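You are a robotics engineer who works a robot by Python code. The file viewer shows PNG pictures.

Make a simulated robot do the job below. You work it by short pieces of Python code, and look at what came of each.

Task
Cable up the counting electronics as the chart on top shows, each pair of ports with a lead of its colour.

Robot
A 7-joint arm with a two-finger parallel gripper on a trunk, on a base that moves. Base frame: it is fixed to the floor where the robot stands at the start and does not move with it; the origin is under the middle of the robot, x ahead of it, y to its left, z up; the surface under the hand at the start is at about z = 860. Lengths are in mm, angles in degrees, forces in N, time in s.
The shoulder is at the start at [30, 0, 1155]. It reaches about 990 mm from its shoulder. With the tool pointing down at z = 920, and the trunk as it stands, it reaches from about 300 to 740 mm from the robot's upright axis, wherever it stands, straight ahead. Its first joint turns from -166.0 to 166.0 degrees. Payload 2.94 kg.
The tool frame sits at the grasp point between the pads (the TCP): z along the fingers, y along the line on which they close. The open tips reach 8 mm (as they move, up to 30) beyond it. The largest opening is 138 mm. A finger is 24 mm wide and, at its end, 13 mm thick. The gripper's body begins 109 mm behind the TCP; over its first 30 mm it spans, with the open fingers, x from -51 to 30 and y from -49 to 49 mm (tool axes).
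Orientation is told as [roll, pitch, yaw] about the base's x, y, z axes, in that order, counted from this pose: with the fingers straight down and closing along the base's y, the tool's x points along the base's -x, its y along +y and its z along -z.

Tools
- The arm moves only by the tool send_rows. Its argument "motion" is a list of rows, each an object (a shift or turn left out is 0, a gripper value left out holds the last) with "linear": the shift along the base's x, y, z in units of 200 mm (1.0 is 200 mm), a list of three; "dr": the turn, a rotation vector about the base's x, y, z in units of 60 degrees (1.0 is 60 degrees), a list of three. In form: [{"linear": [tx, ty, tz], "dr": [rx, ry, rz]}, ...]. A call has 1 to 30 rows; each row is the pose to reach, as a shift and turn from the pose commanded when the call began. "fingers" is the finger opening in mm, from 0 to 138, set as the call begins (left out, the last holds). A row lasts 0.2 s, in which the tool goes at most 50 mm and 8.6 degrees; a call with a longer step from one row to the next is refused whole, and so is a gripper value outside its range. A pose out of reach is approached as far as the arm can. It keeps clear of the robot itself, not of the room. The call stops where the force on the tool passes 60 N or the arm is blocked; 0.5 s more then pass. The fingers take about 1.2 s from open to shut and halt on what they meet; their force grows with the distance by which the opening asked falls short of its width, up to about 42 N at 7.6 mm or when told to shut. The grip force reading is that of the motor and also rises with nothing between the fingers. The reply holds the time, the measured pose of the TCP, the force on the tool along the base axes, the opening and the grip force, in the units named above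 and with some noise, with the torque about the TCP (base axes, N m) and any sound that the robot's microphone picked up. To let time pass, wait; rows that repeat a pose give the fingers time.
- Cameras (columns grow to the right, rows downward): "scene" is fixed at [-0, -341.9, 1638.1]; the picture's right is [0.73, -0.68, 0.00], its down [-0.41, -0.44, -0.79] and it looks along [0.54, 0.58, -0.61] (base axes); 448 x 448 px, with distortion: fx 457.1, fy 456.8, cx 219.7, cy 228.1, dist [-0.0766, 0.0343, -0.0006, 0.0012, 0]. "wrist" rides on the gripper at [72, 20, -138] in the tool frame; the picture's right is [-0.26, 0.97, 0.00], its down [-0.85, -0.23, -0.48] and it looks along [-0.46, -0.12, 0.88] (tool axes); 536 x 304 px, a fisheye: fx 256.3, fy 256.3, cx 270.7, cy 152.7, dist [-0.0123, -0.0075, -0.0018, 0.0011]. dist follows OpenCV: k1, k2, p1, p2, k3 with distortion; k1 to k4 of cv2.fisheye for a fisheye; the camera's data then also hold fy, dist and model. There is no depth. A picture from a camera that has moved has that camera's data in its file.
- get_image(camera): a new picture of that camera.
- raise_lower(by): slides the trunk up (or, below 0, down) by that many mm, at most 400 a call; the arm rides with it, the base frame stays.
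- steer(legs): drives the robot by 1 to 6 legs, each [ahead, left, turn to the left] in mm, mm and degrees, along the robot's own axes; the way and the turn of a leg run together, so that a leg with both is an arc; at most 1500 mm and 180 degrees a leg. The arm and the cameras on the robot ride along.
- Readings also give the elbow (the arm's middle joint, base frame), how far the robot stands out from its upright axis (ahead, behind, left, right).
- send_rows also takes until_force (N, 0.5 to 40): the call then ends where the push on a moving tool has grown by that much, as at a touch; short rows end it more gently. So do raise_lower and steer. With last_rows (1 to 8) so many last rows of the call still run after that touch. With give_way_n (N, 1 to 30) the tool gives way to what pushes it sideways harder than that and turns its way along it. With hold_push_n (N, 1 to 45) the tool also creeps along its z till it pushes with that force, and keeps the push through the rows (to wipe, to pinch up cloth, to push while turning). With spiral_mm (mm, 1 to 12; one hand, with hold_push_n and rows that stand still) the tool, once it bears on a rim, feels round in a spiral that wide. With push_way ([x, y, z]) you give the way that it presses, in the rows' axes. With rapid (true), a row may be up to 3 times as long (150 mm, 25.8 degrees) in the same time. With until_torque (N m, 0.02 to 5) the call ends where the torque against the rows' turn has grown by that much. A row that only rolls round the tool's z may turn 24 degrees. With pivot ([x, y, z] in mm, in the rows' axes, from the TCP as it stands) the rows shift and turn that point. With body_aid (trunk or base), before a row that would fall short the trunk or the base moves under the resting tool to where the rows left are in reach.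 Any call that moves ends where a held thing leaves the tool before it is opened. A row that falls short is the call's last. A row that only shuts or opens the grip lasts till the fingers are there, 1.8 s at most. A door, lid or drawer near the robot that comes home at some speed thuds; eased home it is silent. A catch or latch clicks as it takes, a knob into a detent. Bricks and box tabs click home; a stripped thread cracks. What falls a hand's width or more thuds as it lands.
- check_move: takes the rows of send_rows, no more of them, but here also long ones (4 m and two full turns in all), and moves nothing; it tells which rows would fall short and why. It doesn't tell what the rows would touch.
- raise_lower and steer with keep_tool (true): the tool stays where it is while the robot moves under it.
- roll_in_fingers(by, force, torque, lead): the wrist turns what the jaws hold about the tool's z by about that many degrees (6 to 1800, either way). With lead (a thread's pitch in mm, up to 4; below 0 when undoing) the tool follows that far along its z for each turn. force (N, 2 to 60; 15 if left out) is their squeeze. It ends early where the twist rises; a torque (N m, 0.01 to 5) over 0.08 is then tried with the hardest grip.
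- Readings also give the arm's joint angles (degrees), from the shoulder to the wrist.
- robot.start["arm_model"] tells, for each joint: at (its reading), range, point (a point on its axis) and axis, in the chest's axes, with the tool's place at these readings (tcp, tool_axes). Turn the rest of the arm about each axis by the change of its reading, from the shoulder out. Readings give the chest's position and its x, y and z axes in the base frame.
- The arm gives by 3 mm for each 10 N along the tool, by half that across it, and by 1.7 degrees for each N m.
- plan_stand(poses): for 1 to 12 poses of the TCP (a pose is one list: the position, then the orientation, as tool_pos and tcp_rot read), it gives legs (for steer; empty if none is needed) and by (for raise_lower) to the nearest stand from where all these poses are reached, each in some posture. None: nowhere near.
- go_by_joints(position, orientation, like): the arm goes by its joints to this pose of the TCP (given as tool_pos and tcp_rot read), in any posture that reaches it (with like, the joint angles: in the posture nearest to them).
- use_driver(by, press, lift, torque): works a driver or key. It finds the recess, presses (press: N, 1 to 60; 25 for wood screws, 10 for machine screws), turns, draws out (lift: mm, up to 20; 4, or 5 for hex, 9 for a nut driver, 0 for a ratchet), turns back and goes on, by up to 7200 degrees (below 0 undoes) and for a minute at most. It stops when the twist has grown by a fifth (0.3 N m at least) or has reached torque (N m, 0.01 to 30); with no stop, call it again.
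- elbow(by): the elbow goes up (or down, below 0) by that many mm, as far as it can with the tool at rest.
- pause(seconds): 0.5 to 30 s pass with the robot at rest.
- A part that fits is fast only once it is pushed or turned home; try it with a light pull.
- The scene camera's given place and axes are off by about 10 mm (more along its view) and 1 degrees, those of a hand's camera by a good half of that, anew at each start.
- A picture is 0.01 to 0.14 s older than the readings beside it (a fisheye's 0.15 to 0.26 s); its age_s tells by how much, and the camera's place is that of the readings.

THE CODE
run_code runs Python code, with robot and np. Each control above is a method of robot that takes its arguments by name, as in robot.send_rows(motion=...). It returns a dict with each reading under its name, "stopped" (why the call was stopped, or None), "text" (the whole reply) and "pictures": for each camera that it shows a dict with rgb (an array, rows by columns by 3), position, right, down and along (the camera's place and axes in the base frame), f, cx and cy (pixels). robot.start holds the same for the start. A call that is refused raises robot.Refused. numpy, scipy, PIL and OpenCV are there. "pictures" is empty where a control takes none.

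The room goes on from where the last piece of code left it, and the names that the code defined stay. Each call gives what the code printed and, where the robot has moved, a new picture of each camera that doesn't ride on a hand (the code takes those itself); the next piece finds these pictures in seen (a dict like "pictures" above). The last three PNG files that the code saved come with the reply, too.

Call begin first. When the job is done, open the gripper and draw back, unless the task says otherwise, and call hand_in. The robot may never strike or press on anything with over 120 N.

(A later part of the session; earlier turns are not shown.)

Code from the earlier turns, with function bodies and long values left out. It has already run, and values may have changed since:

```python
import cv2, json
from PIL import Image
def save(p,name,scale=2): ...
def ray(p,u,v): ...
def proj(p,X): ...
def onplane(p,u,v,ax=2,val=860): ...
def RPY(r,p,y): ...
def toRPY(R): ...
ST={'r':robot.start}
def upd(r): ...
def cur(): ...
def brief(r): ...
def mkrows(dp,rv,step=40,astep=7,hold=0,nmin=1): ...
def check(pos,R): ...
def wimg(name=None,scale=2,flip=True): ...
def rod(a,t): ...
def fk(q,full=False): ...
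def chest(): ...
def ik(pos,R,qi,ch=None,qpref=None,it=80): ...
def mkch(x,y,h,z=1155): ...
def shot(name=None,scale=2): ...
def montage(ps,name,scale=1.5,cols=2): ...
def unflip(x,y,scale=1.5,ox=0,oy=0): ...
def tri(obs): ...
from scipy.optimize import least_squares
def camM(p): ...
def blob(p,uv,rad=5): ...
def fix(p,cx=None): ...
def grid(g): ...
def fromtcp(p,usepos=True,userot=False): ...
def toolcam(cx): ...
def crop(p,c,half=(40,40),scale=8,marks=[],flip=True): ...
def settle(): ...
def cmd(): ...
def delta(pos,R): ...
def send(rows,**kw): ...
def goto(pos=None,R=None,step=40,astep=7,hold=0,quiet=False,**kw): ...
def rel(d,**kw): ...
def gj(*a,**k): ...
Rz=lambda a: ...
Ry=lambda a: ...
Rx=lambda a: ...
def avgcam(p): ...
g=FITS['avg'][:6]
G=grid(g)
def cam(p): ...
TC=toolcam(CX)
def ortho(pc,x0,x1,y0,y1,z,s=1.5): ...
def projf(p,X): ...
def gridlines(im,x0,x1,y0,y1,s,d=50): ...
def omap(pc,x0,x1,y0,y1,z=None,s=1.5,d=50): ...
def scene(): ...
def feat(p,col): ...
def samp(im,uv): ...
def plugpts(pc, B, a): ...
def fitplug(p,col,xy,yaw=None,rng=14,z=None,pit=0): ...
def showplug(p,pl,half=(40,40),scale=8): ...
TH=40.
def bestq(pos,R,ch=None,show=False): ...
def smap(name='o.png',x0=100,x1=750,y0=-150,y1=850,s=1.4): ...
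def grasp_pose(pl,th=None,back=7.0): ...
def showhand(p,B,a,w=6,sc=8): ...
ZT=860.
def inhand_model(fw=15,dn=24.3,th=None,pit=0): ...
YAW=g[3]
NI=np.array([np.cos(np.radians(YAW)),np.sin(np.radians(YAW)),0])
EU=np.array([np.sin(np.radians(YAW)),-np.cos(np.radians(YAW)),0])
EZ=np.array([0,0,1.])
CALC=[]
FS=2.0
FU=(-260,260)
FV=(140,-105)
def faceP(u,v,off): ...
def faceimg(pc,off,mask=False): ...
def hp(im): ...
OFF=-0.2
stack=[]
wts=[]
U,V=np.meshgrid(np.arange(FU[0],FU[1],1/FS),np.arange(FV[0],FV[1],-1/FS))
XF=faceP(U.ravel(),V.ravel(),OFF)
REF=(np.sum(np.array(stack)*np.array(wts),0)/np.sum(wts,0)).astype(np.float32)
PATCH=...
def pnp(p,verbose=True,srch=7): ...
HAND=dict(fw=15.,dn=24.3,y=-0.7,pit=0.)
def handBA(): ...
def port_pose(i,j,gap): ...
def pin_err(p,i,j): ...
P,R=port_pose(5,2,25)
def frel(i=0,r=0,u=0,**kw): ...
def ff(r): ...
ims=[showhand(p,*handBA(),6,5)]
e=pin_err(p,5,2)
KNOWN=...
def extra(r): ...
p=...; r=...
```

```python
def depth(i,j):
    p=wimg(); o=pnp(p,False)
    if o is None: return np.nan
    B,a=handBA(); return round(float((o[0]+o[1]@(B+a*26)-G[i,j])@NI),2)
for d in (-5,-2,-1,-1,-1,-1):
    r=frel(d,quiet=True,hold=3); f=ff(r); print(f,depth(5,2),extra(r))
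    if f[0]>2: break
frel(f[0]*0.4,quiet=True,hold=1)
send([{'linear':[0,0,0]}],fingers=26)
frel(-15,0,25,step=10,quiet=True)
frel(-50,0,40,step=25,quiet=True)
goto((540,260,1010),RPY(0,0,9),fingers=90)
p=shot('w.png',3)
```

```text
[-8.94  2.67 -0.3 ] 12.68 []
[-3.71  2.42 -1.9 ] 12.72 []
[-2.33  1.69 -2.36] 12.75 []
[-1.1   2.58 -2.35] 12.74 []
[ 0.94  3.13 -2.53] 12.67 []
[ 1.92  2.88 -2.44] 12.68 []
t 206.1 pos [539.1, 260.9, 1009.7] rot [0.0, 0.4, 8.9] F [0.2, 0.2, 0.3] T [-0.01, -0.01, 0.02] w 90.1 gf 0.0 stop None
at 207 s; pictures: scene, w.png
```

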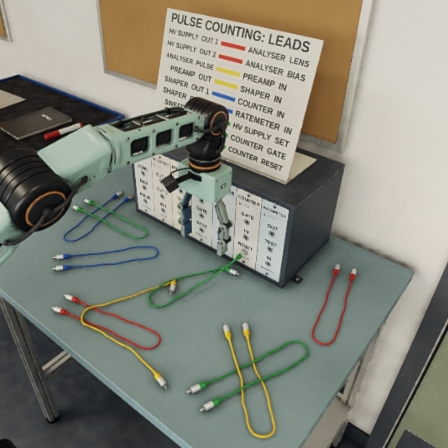

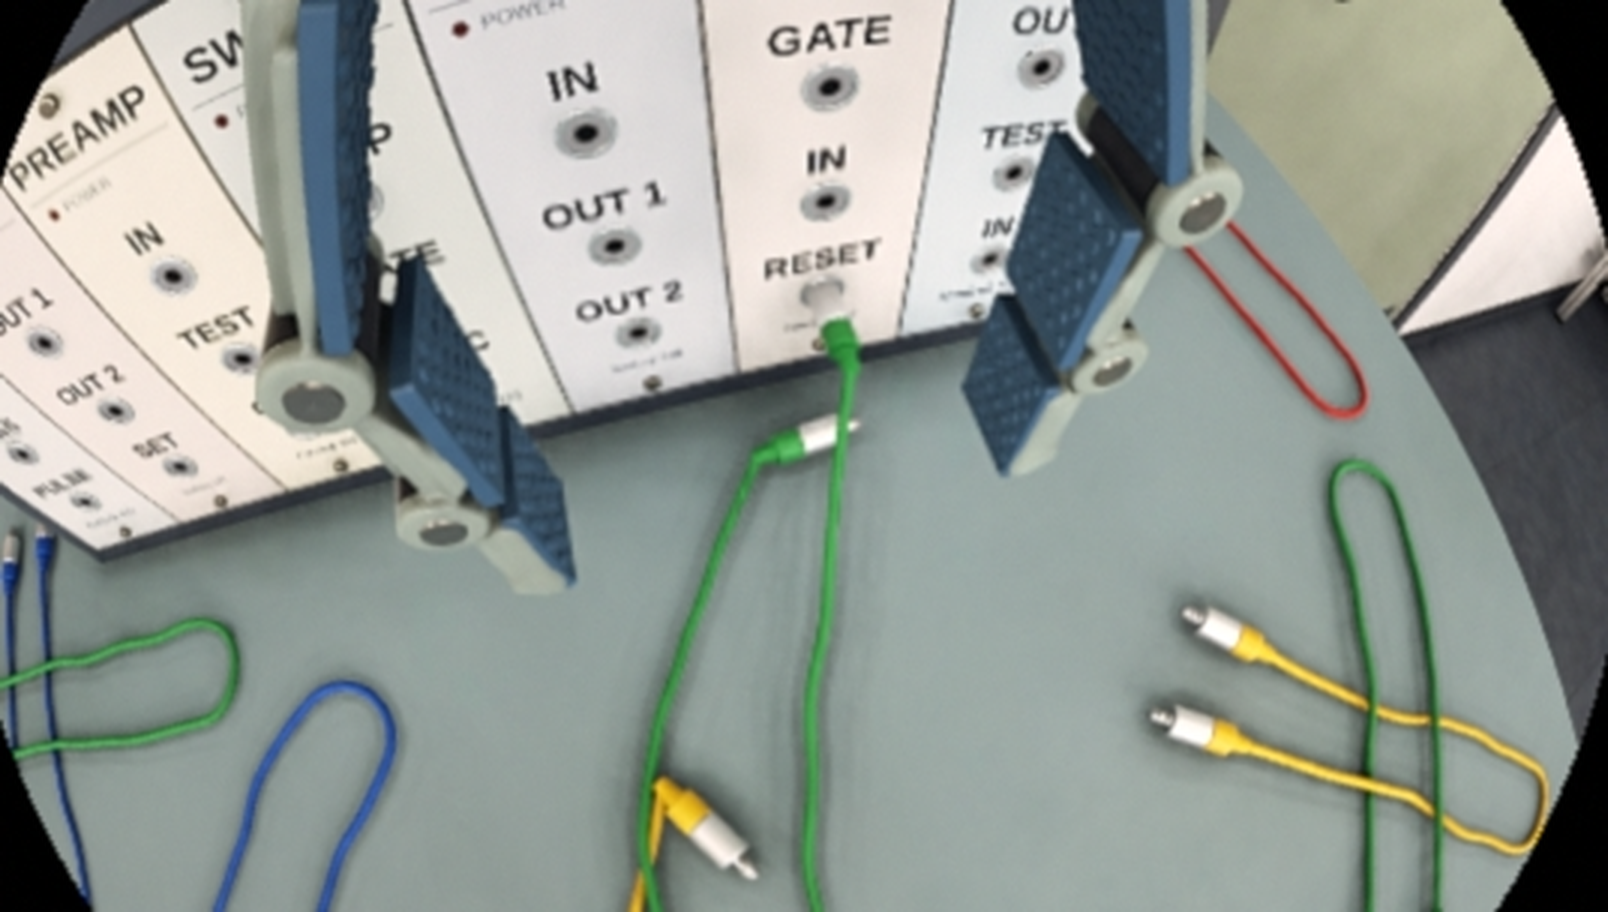

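```python
def at(p,x,y,scale=3,z=None): return onplane(cam(p),*unflip(x,y,scale),2,ZT+6 if z is None else z)
xy=at(p,803,440); print(xy); pl=fitplug(p,'g',xy,None,8); print(pl)
goto((470,280,990),RPY(0,15,9),fingers=138)
p2=shot('w.png',3)
print(fitplug(p2,'g',xy,None,8))
Image.fromarray(omap(cam(p2),330,680,130,480,ZT+3,3,50)).save('o.png')
```

```text
[614.69 245.83 866.  ]
{'B': array([614.05, 248.12, 866.  ]), 'yaw': np.float64(-70.29359635065464), 'a': array([ 0.34, -0.94,  0.  ]), 'score': np.float64(1.7453999519348145), 'col': 'g'}
t 207.7 pos [468.8, 281.1, 988.7] rot [0.0, 15.2, 9.1] F [0.9, 0.2, -0.2] T [-0.01, 0.04, 0.05] w 138.0 gf 0.0 stop None
{'B': array([614.57, 247.61, 866.  ]), 'yaw': np.float64(-72.5868627606676), 'a': array([ 0.3 , -0.95,  0.  ]), 'score': np.float64(1.9512513875961304), 'col': 'g'}
at 208 s; pictures: scene, w.png, o.png
```

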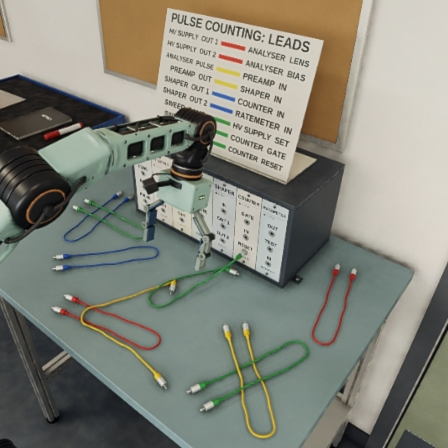

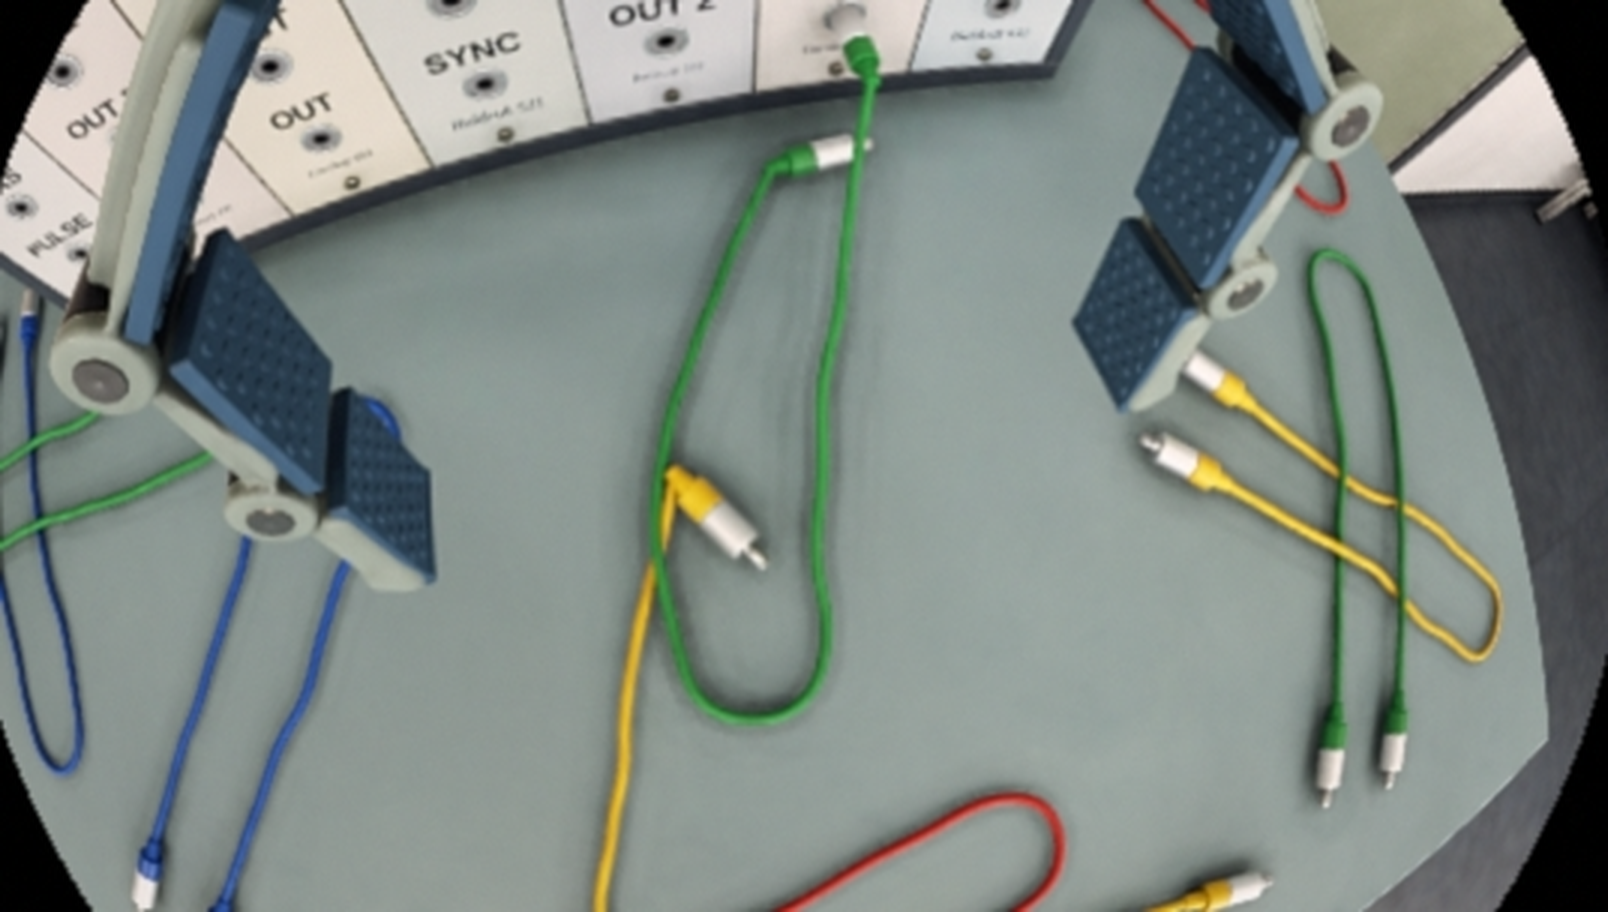

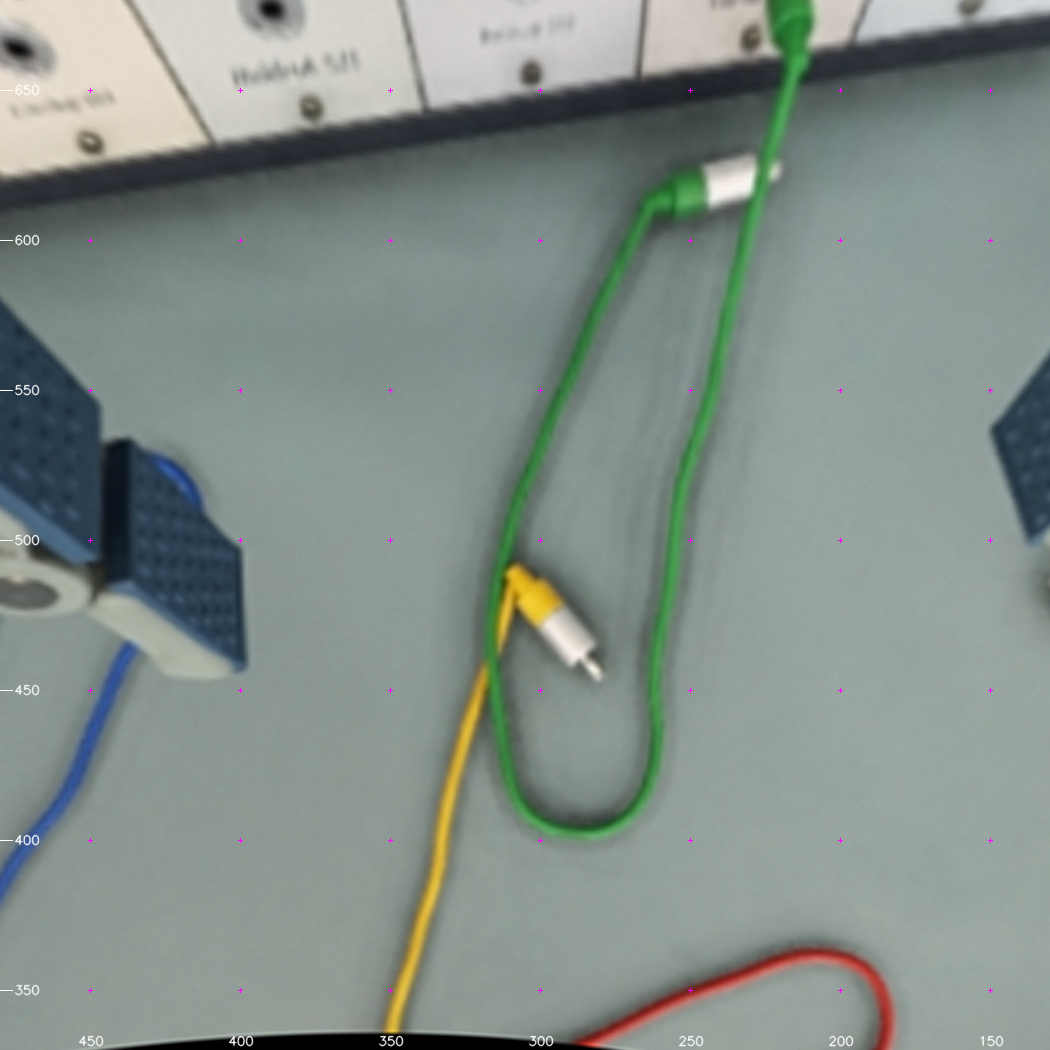

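```python
def cablefit(p,col,xy,rad=14,z=None):
    z=ZT+2 if z is None else z; c,m=feat(p,col); d=np.arange(-rad,rad+.1,.5)
    X=np.array([[xy[0]+i,xy[1]+j,z] for i in d for j in d if i*i+j*j<=rad*rad]); w=samp(c,proj(cam(p),X))**2
    mu=(X*w[:,None]).sum(0)/w.sum(); C=((X-mu)[:,:2].T*w)@(X-mu)[:,:2]; ev,V_=np.linalg.eigh(C/w.sum())
    yaw=np.degrees(np.arctan(V_[1,1]/V_[0,1])); print('cable',mu,round(yaw,1),np.sqrt(ev)); return mu,yaw
def grabcable(c,yaw,lean=0,op=16):
    R=RPY(0,-lean,yaw); P=np.r_[c[:2],ZT]-R@np.array([12 if lean>0 else 0,0,29])+R@np.array([0,0,0.])
    goto(P+[0,0,45],R,fingers=op,quiet=True,hold=2); goto(P+[0,0,6],R,hold=2,quiet=True)
    r=rel((0,0,-12),step=1.5,until_force=3,quiet=True); rel((0,0,-1.8),quiet=True,hold=1)
    r=send([{'linear':[0,0,0]}],fingers=0); brief(r); rel((0,0,10),quiet=True,hold=1); r=settle(); brief(r); return r
c,yw=cablefit(p2,'y',(385,336))
grabcable(c,yw)
r=goto((300,365,910),None,step=5,until_force=2.5)
p=shot('w.png',2)
```

```text
cable [384.91 336.1  862.  ] -14.9 [1.4  8.06]
t 212.5 pos [385.7, 335.5, 889.4] rot [-0.3, 0.1, -14.6] F [-0.2, -0.1, 0.5] T [0.02, -0.02, 0.01] w 16.0 gf 0.1 stop stopped in row 7: the force on the tool changed by as much as was asked; the commanded pose now lies on the row's line, as far along as the tool got
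t 214.5 pos [385.7, 335.9, 889.0] rot [0.0, -0.1, -14.7] F [0.4, 0.3, 6.4] T [-0.03, -0.07, -0.01] w 2.5 gf 41.9 stop None
t 216.1 pos [385.5, 336.2, 896.9] rot [-0.1, 0.0, -14.7] F [1.1, 0.0, 0.1] T [0.03, -0.01, -0.01] w 2.5 gf 42.3 stop None
t 220.4 pos [301.1, 365.5, 909.4] rot [-0.1, 0.0, -14.7] F [0.0, -0.2, 0.2] T [-0.01, 0.02, 0.01] w 2.5 gf 41.6 stop None
at 221 s; pictures: scene, w.png
```

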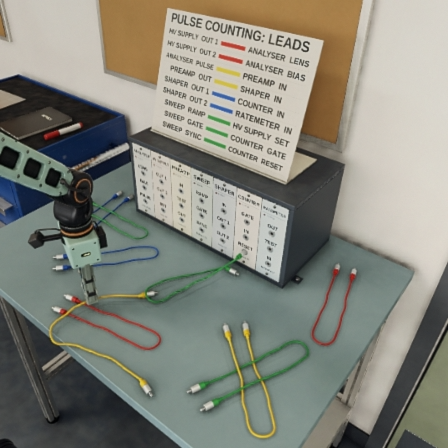

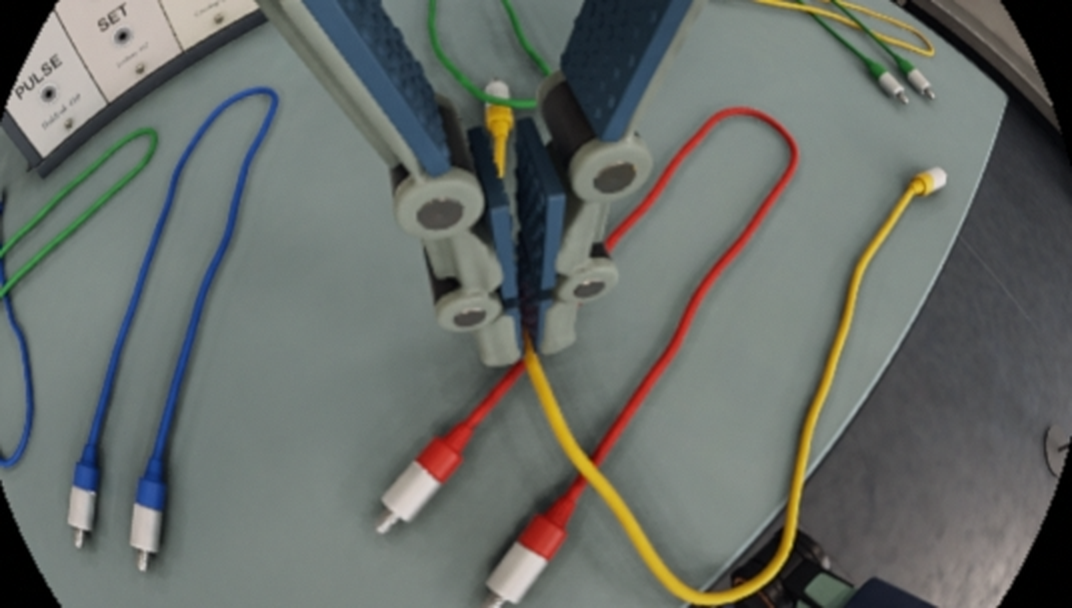

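```python
r=goto((285,400,910),RPY(0,0,-35),step=5,until_force=2.5)
r=goto((270,480,910),RPY(0,0,-55),step=6,until_force=2.5)
rel((0,0,-14),quiet=True,hold=1)
send([{'linear':[0,0,0]}],fingers=20)
rel((0,0,50),quiet=True)
goto((480,330,1000),RPY(0,15,9),fingers=138)
p=shot('w.png',2)
smap()
```

```text
t 223.2 pos [284.9, 401.3, 909.4] rot [0.2, 0.1, -35.1] F [0.1, 0.3, -0.4] T [0.0, 0.03, 0.0] w 2.5 gf 41.8 stop None
t 227.1 pos [269.2, 480.1, 909.9] rot [0.1, 0.1, -55.2] F [0.0, 0.5, 0.0] T [-0.02, -0.01, -0.02] w 2.1 gf 42.1 stop None
t 232.5 pos [477.9, 330.3, 1000.5] rot [0.0, 15.3, 8.5] F [0.0, -0.8, 0.2] T [0.0, 0.01, -0.02] w 138.0 gf 0.1 stop None
at 234 s; pictures: scene, w.png, o.png
```

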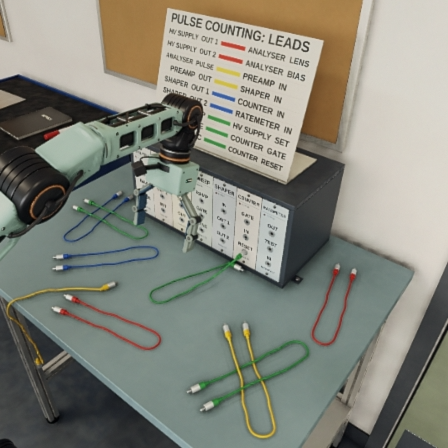

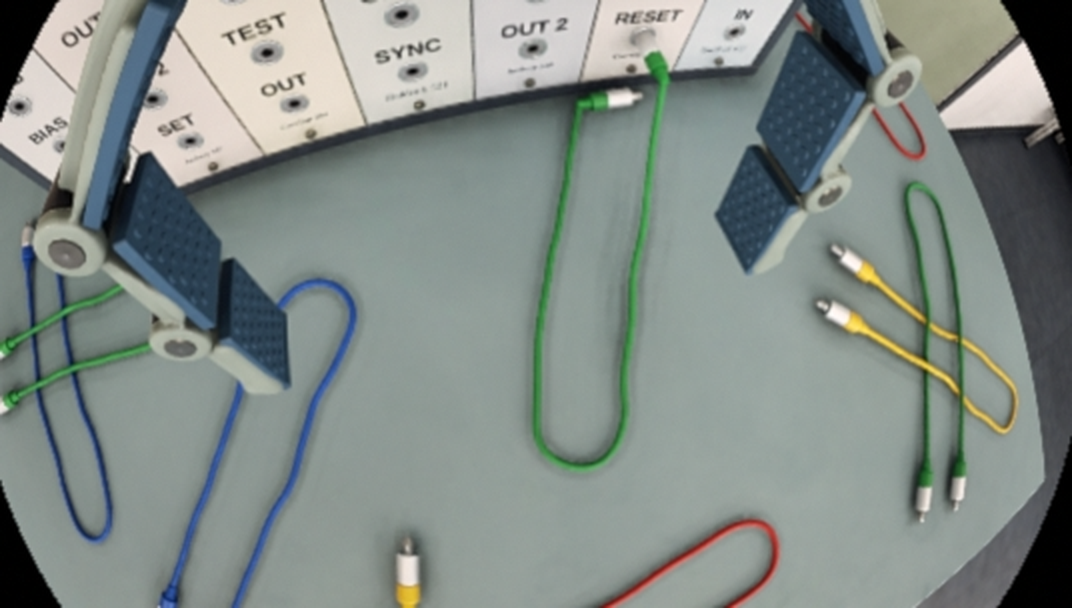

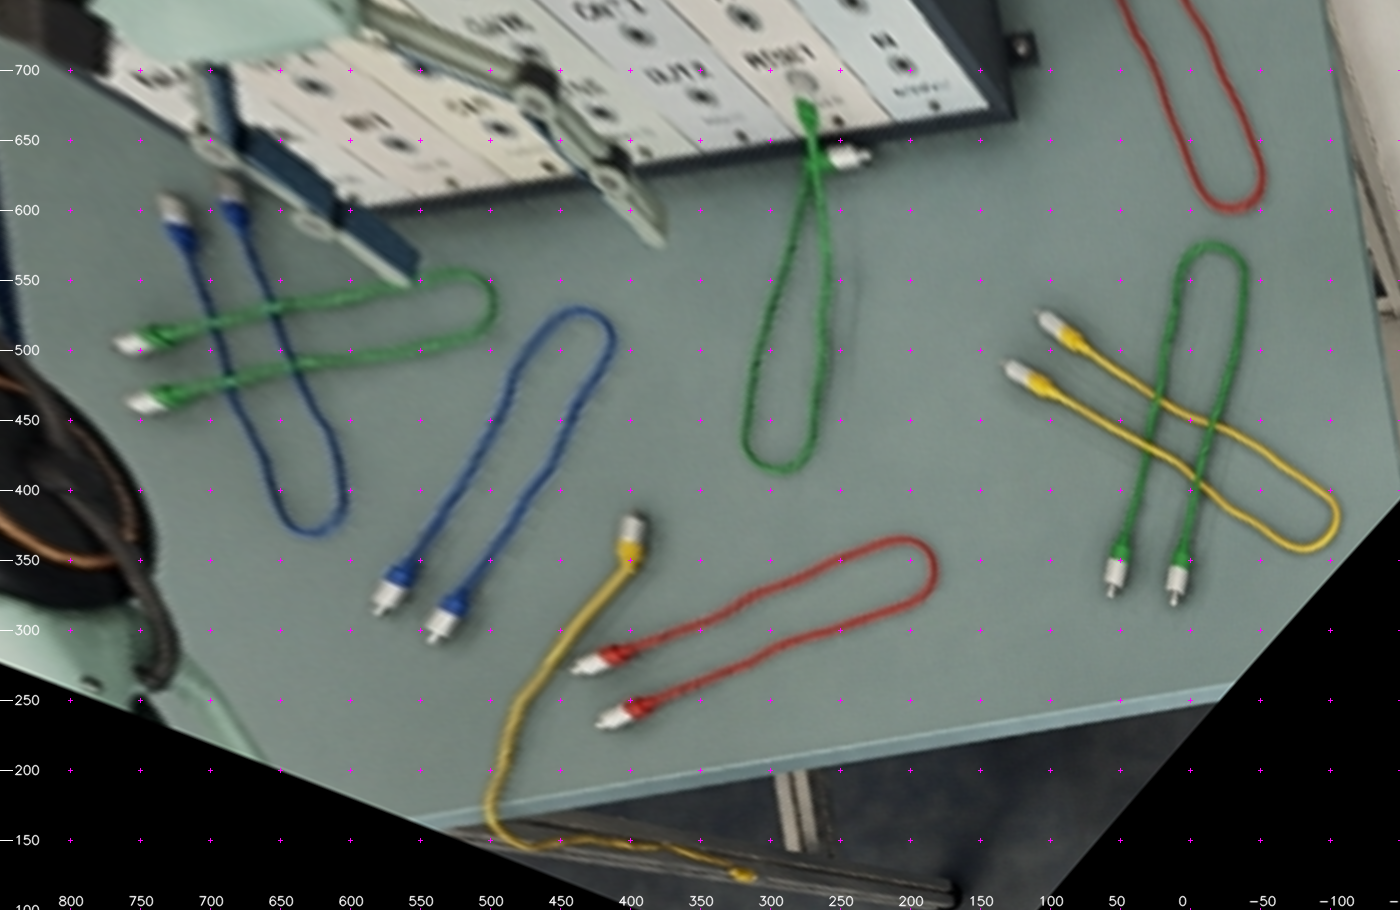

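```python
goto((365,400,960),RPY(0,0,9),fingers=30,quiet=True,hold=2)
p=wimg(); pl=fitplug(p,'y',(362,399),0,16); print(pl)
if pl['score']>1.3:
    c=pl['B']+pl['a']*3
    goto((c[0],c[1],896),RPY(0,0,pl['yaw']),quiet=True,hold=1)
    r=rel((0,0,-10),step=2,until_force=3,quiet=True)
    r=send([{'linear':[0,0,0]}],fingers=0); brief(r)
    r=goto((350,420,1000),None,step=10,until_force=5)
p=shot('w.png',2)
```

```text
{'B': array([357.66, 396.19, 866.  ]), 'yaw': np.float64(-8.642060489966127), 'a': array([ 0.99, -0.15,  0.  ]), 'score': np.float64(2.0932743549346924), 'col': 'y'}
t 241.8 pos [360.2, 396.2, 890.1] rot [0.1, 0.2, -8.9] F [0.0, 0.5, 1.2] T [0.01, -0.02, 0.01] w 30.1 gf 0.1 stop stopped in row 4: the force on the tool changed by as much as was asked; the commanded pose now lies on the row's line, as far along as the tool got
t 243.7 pos [360.2, 396.2, 890.0] rot [0.1, 0.2, -8.9] F [0.1, 0.1, 0.3] T [0.01, -0.01, 0.01] w 12.0 gf 41.7 stop None
t 248.8 pos [349.1, 420.5, 1000.3] rot [0.1, 0.2, -8.9] F [0.6, 0.7, 0.6] T [0.01, -0.03, -0.04] w 12.0 gf 42.0 stop None
at 250 s; pictures: scene, w.png
```

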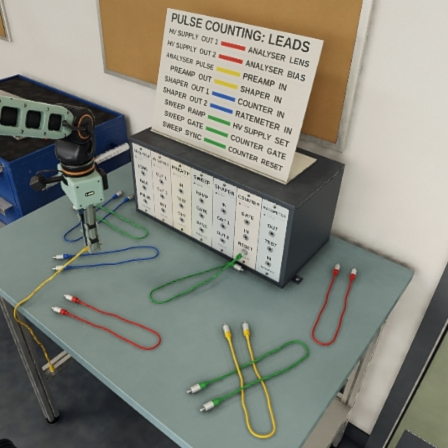

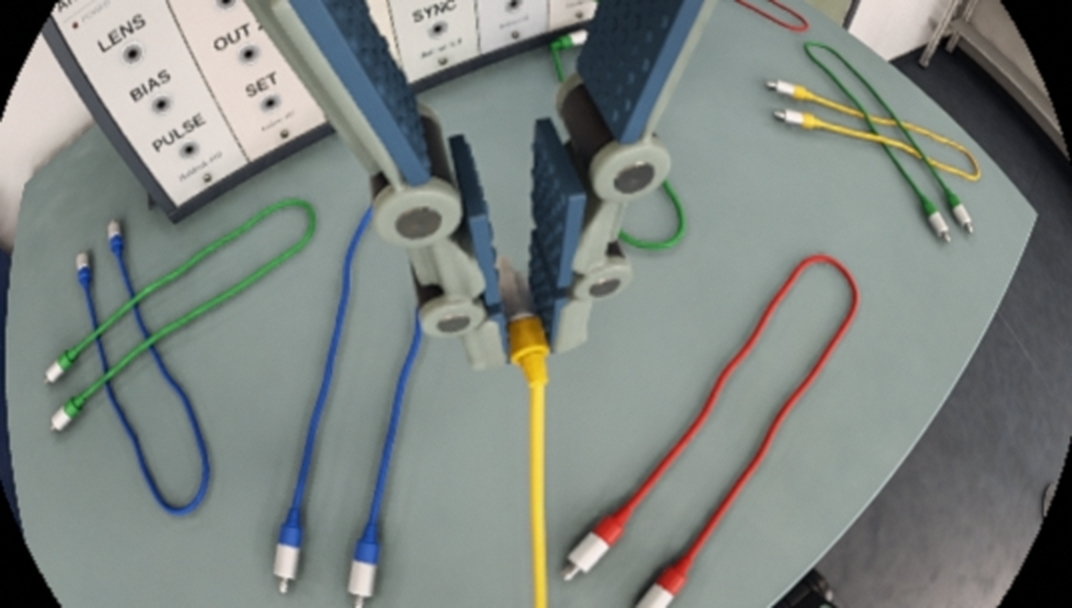

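```python
check((380,500,1440),RPY(0,-45,15))
r=goto((380,480,1250),RPY(0,-30,10),step=15,until_force=5)
r=goto((370,490,1400),RPY(0,-45,15),step=15,until_force=5); print(r['joint angles'])
save(scene(),'s.png',2)
```

```text
every row is in reach
t 263.6 pos [380.4, 479.3, 1250.1] rot [0.0, -29.8, 10.2] F [-0.1, -0.2, -0.3] T [0.0, 0.0, -0.03] w 12.0 gf 41.6 stop None
t 269.0 pos [373.2, 487.1, 1354.2] rot [0.1, -40.2, 13.5] F [-0.6, -0.1, -0.2] T [0.0, 0.02, 0.0] w 12.0 gf 41.9 stop stopped in row 9: the arm was blocked (arm near the robot's body); the commanded pose is now the measured one
[6.4, -2.4, 25.8, 76.8, -8.8, 66.4, 15.0]
at 269 s; pictures: scene, s.png
```

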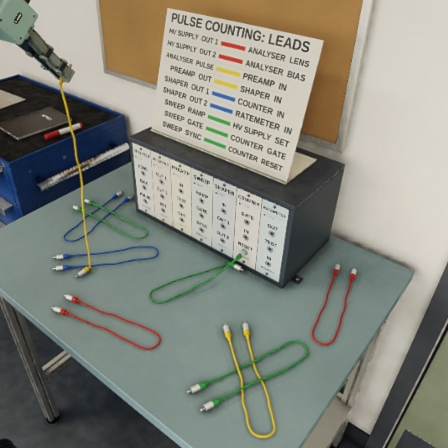

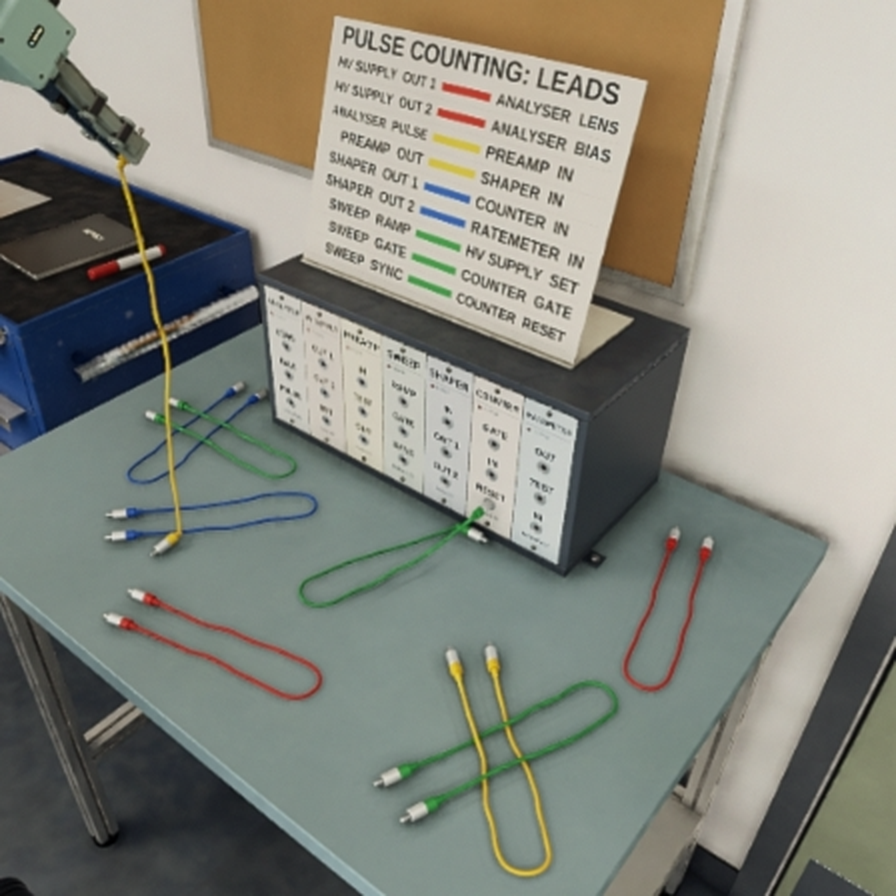

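```python
print(ST['r']['elbow'])
for P,R in [((290,490,1350),RPY(0,-25,15)),((245,600,1345),RPY(0,-20,20))]:
    print(bestq(P,R)[1:]); check(P,R)
r=goto((290,490,1350),RPY(0,-25,15),step=12); print(r['joint angles'],r['elbow'])
if not r['stopped']:
    r=goto((240,610,1350),RPY(0,-20,20),step=12); print(r['joint angles'],r['elbow'])
robot.pause(seconds=1.5)
save(scene(),'s.png',2)
```

```text
[-87.7, 291.7, 1435.2]
(array([-22.14,  -1.51,   2.42,  69.94,  -7.34,  87.64,  16.5 ]), np.float64(9.012469201649966e-14), array([ -84.13,  290.86, 1436.05]))
every row is in reach
(array([-39.76,   8.37,   0.04,  57.52,  -9.29,  96.2 ,  25.51]), np.float64(1.244402816266336e-13), array([ -46.93,  341.22, 1426.45]))
every row is in reach
t 271.8 pos [363.2, 487.8, 1353.2] rot [-0.1, -38.3, 13.7] F [-1.0, 0.1, 0.4] T [0.01, -0.03, 0.0] w 12.0 gf 41.5 stop stopped in row 3: the arm was blocked (arm near the robot's body); the commanded pose is now the measured one
[6.0, -2.2, 26.1, 75.7, -9.0, 69.2, 15.3] [-87.1, 292.2, 1435.9]
at 274 s; pictures: scene, s.png
```

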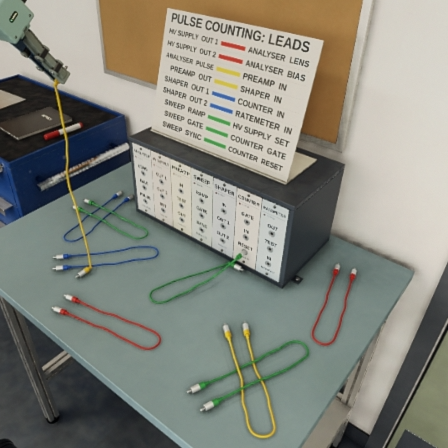

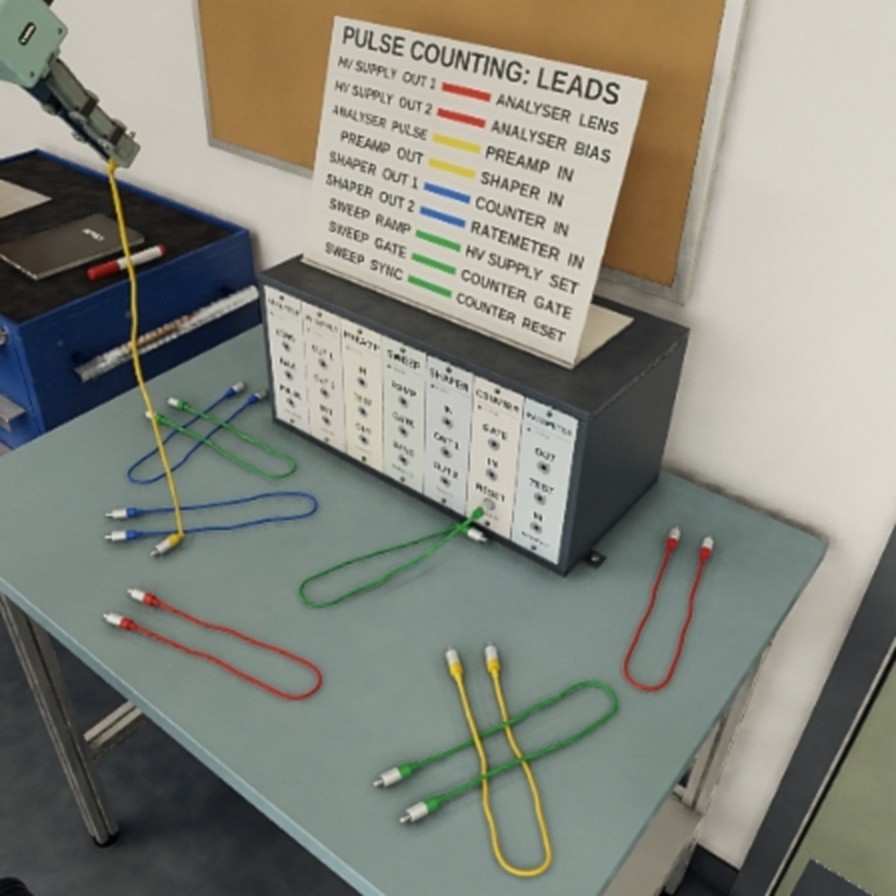

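```python
def trunk(by,keep=False):
    r=upd(robot.raise_lower(by=by,keep_tool=keep)); ST['cmd']=None; brief(r); return r
def drive(legs,keep=False):
    r=upd(robot.steer(legs=legs,keep_tool=keep)); ST['cmd']=None; brief(r); print(r['robot x, y, heading'],r['chest position']); return r
for ch in (mkch(-133,272,8,1200),mkch(-190,264,8,1200)):
  for P,R in [((363,488,1353),RPY(0,-38,14)),((290,490,1350),RPY(0,-15,15)),((245,600,1345),RPY(0,-15,20))]:
    print(bestq(P,R,ch)[1:])
r=trunk(125,True); print(r['joint angles'],r['elbow'])
r=goto((363,488,1353),RPY(0,-15,15),step=12); print(r['joint angles'],r['elbow'])
```

```text
(array([-21.7 ,  -5.88,  -0.25, 100.52, -12.56,  49.06,  20.57]), np.float64(3.908649663922528e-13), array([-105.66,  274.64, 1561.58]))
(array([-17.91,  -0.37,   5.08,  87.36,  -4.13,  78.59,  16.29]), np.float64(1.7458547701206593e-13), array([ -76.07,  292.76, 1560.18]))
(array([-35.48,   4.75,   3.56,  82.37,  -7.16,  79.54,  27.46]), np.float64(1.6911234409020205e-13), array([ -58.44,  321.62, 1555.91]))
(array([-18.88,   2.74,  -0.48,  91.31, -10.06,  49.05,  16.48]), np.float64(1.6864504195806023e-13), array([-114.32,  291.15, 1557.92]))
(array([-14.94,   8.52,   6.02,  76.98,  -4.49,  79.97,  13.99]), np.float64(1.8227770412951242e-13), array([ -81.56,  305.38, 1550.95]))
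(array([-31.41,  12.66,   3.61,  72.45,  -6.63,  81.08,  23.06]), np.float64(2.0970312685172381e-13), array([ -74.94,  341.07, 1543.73]))
t 274.1 pos [363.3, 487.8, 1353.2] rot [-0.2, -38.5, 13.7] F [0.5, 0.1, 0.1] T [0.01, -0.01, -0.02] w 12.0 gf 41.8 stop None
[6.0, -2.2, 26.1, 75.7, -9.0, 69.2, 15.3] [-87.1, 292.2, 1435.9]
t 275.9 pos [362.7, 487.5, 1353.6] rot [0.0, -15.0, 14.9] F [-0.1, 0.3, -0.1] T [-0.02, -0.07, -0.02] w 12.0 gf 41.5 stop None
[-5.4, 24.0, 28.4, 33.5, -18.2, 109.9, 15.1] [59.3, 333.6, 1388.5]
at 276 s; pictures: scene
```

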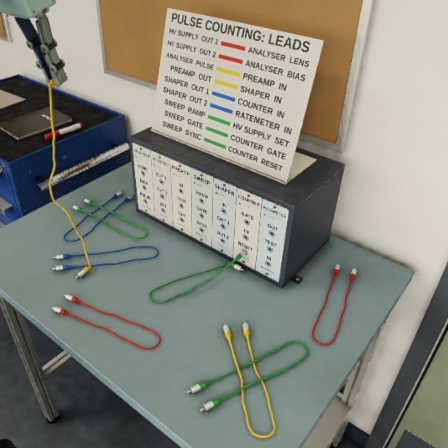

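```python
r=upd(robot.raise_lower(by=40)); ST['cmd']=None; brief(r); print(r['trunk travel left (down, up)'])
r=goto((280,500,1392),RPY(0,-14,20),step=10); print(r['joint angles'],r['elbow'])
if not r['stopped']:
    r=goto((245,620,1390),RPY(0,-14,30),step=10); print(r['joint angles'],r['elbow'])
robot.pause(seconds=2)
save(scene(),'s.png',2)
```

```text
t 278.2 pos [363.1, 486.9, 1393.1] rot [0.0, -15.1, 14.9] F [-0.2, 0.2, 0.3] T [-0.01, 0.0, 0.0] w 12.0 gf 42.3 stop None
[-337.0, 117.0]
t 281.6 pos [279.6, 502.0, 1393.8] rot [0.0, -13.7, 20.0] F [-0.1, -0.2, -0.8] T [-0.02, 0.05, 0.01] w 12.0 gf 41.9 stop None
[0.2, 9.5, 31.6, 54.3, -9.5, 104.4, 15.3] [-21.4, 307.7, 1465.7]
t 284.8 pos [247.9, 620.6, 1389.7] rot [-0.1, -13.7, 30.0] F [0.2, 0.7, -0.1] T [0.02, 0.03, 0.03] w 12.0 gf 41.8 stop None
[-19.4, 20.4, 36.0, 41.0, -19.8, 108.8, 21.9] [22.7, 362.0, 1442.1]
at 287 s; pictures: scene, s.png
```

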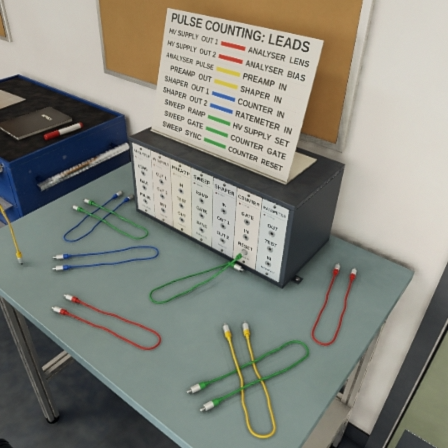

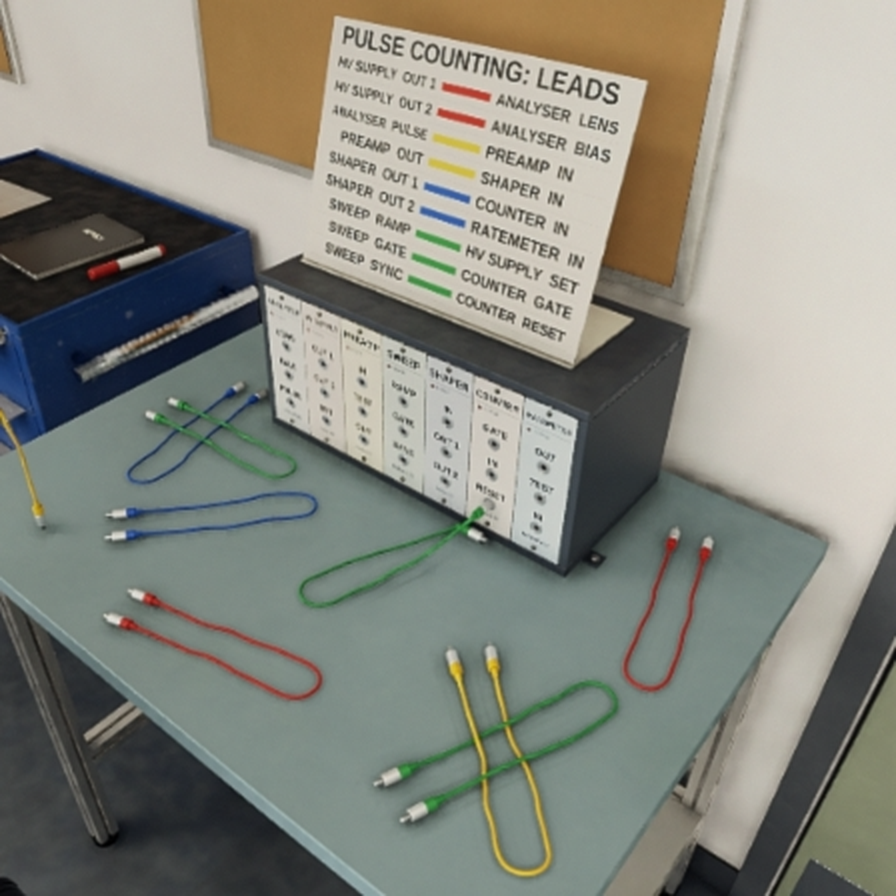

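```python
A0=np.array([240,625,890.]); dirn=np.array([320-240,135-625,0.]); dirn/=np.linalg.norm(dirn)
for ph,rad,pit,yw in [(15,475,-12,10),(30,462,-8,-10),(50,462,0,-40),(70,472,0,-65),(86,490,0,-80)]:
    P=A0+dirn*rad*np.sin(np.radians(ph))+EZ*rad*np.cos(np.radians(ph))
    r=goto(P,RPY(0,pit,yw),step=15)
    if r['stopped']: break
p=shot('w.png',2)
```

```text
t 289.4 pos [261.0, 505.3, 1350.3] rot [0.1, -11.7, 10.2] F [-1.3, 0.5, -0.1] T [0.0, -0.03, -0.03] w 12.0 gf 41.9 stop None
t 291.9 pos [277.0, 397.9, 1291.2] rot [-0.1, -7.9, -9.7] F [0.3, 0.5, -0.4] T [0.01, -0.02, 0.01] w 12.0 gf 41.6 stop None
t 294.8 pos [297.2, 274.6, 1185.5] rot [0.2, 0.0, -39.9] F [-0.4, -0.6, 0.4] T [0.03, -0.01, -0.01] w 12.0 gf 41.9 stop None
t 297.4 pos [312.3, 185.5, 1052.1] rot [0.1, 0.2, -64.8] F [0.2, -0.7, 0.3] T [-0.03, 0.0, -0.01] w 12.0 gf 41.9 stop None
t 299.9 pos [318.5, 144.1, 924.1] rot [0.2, 0.0, -80.1] F [-0.5, -0.3, -0.2] T [-0.01, -0.01, -0.04] w 12.0 gf 41.8 stop None
at 301 s; pictures: scene, w.png
```

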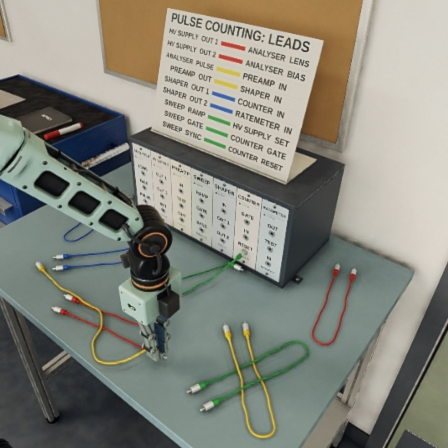

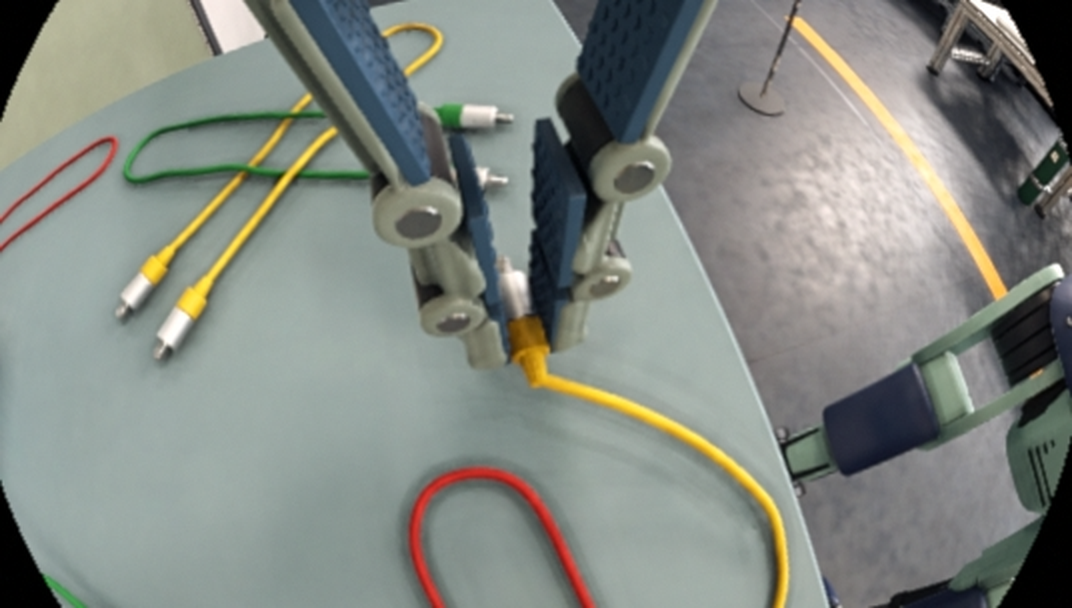

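```python
goto((400,110,915),RPY(0,0,-55),step=10)
goto((385,125,897),RPY(0,0,-70),step=10,hold=1)
rel((0,0,-6),step=2,quiet=True,hold=1)
send([{'linear':[0,0,0]}],fingers=28)
rel((0,0,60),quiet=True)
goto((520,290,1000),RPY(0,5,9),fingers=138)
p=shot('w.png',2)
smap()
```

```text
t 302.9 pos [400.7, 110.5, 915.0] rot [0.1, 0.1, -54.8] F [-0.9, 0.8, -0.3] T [-0.02, -0.02, -0.01] w 12.0 gf 41.8 stop None
t 303.9 pos [385.6, 126.6, 896.0] rot [0.2, 0.0, -70.0] F [-0.7, 0.1, -0.5] T [-0.01, 0.04, -0.02] w 12.0 gf 41.5 stop None
t 309.4 pos [519.5, 292.3, 1000.1] rot [0.2, 5.2, 9.2] F [0.1, -0.4, 0.4] T [0.01, 0.0, 0.0] w 137.9 gf 0.0 stop None
at 310 s; pictures: scene, w.png, o.png
```

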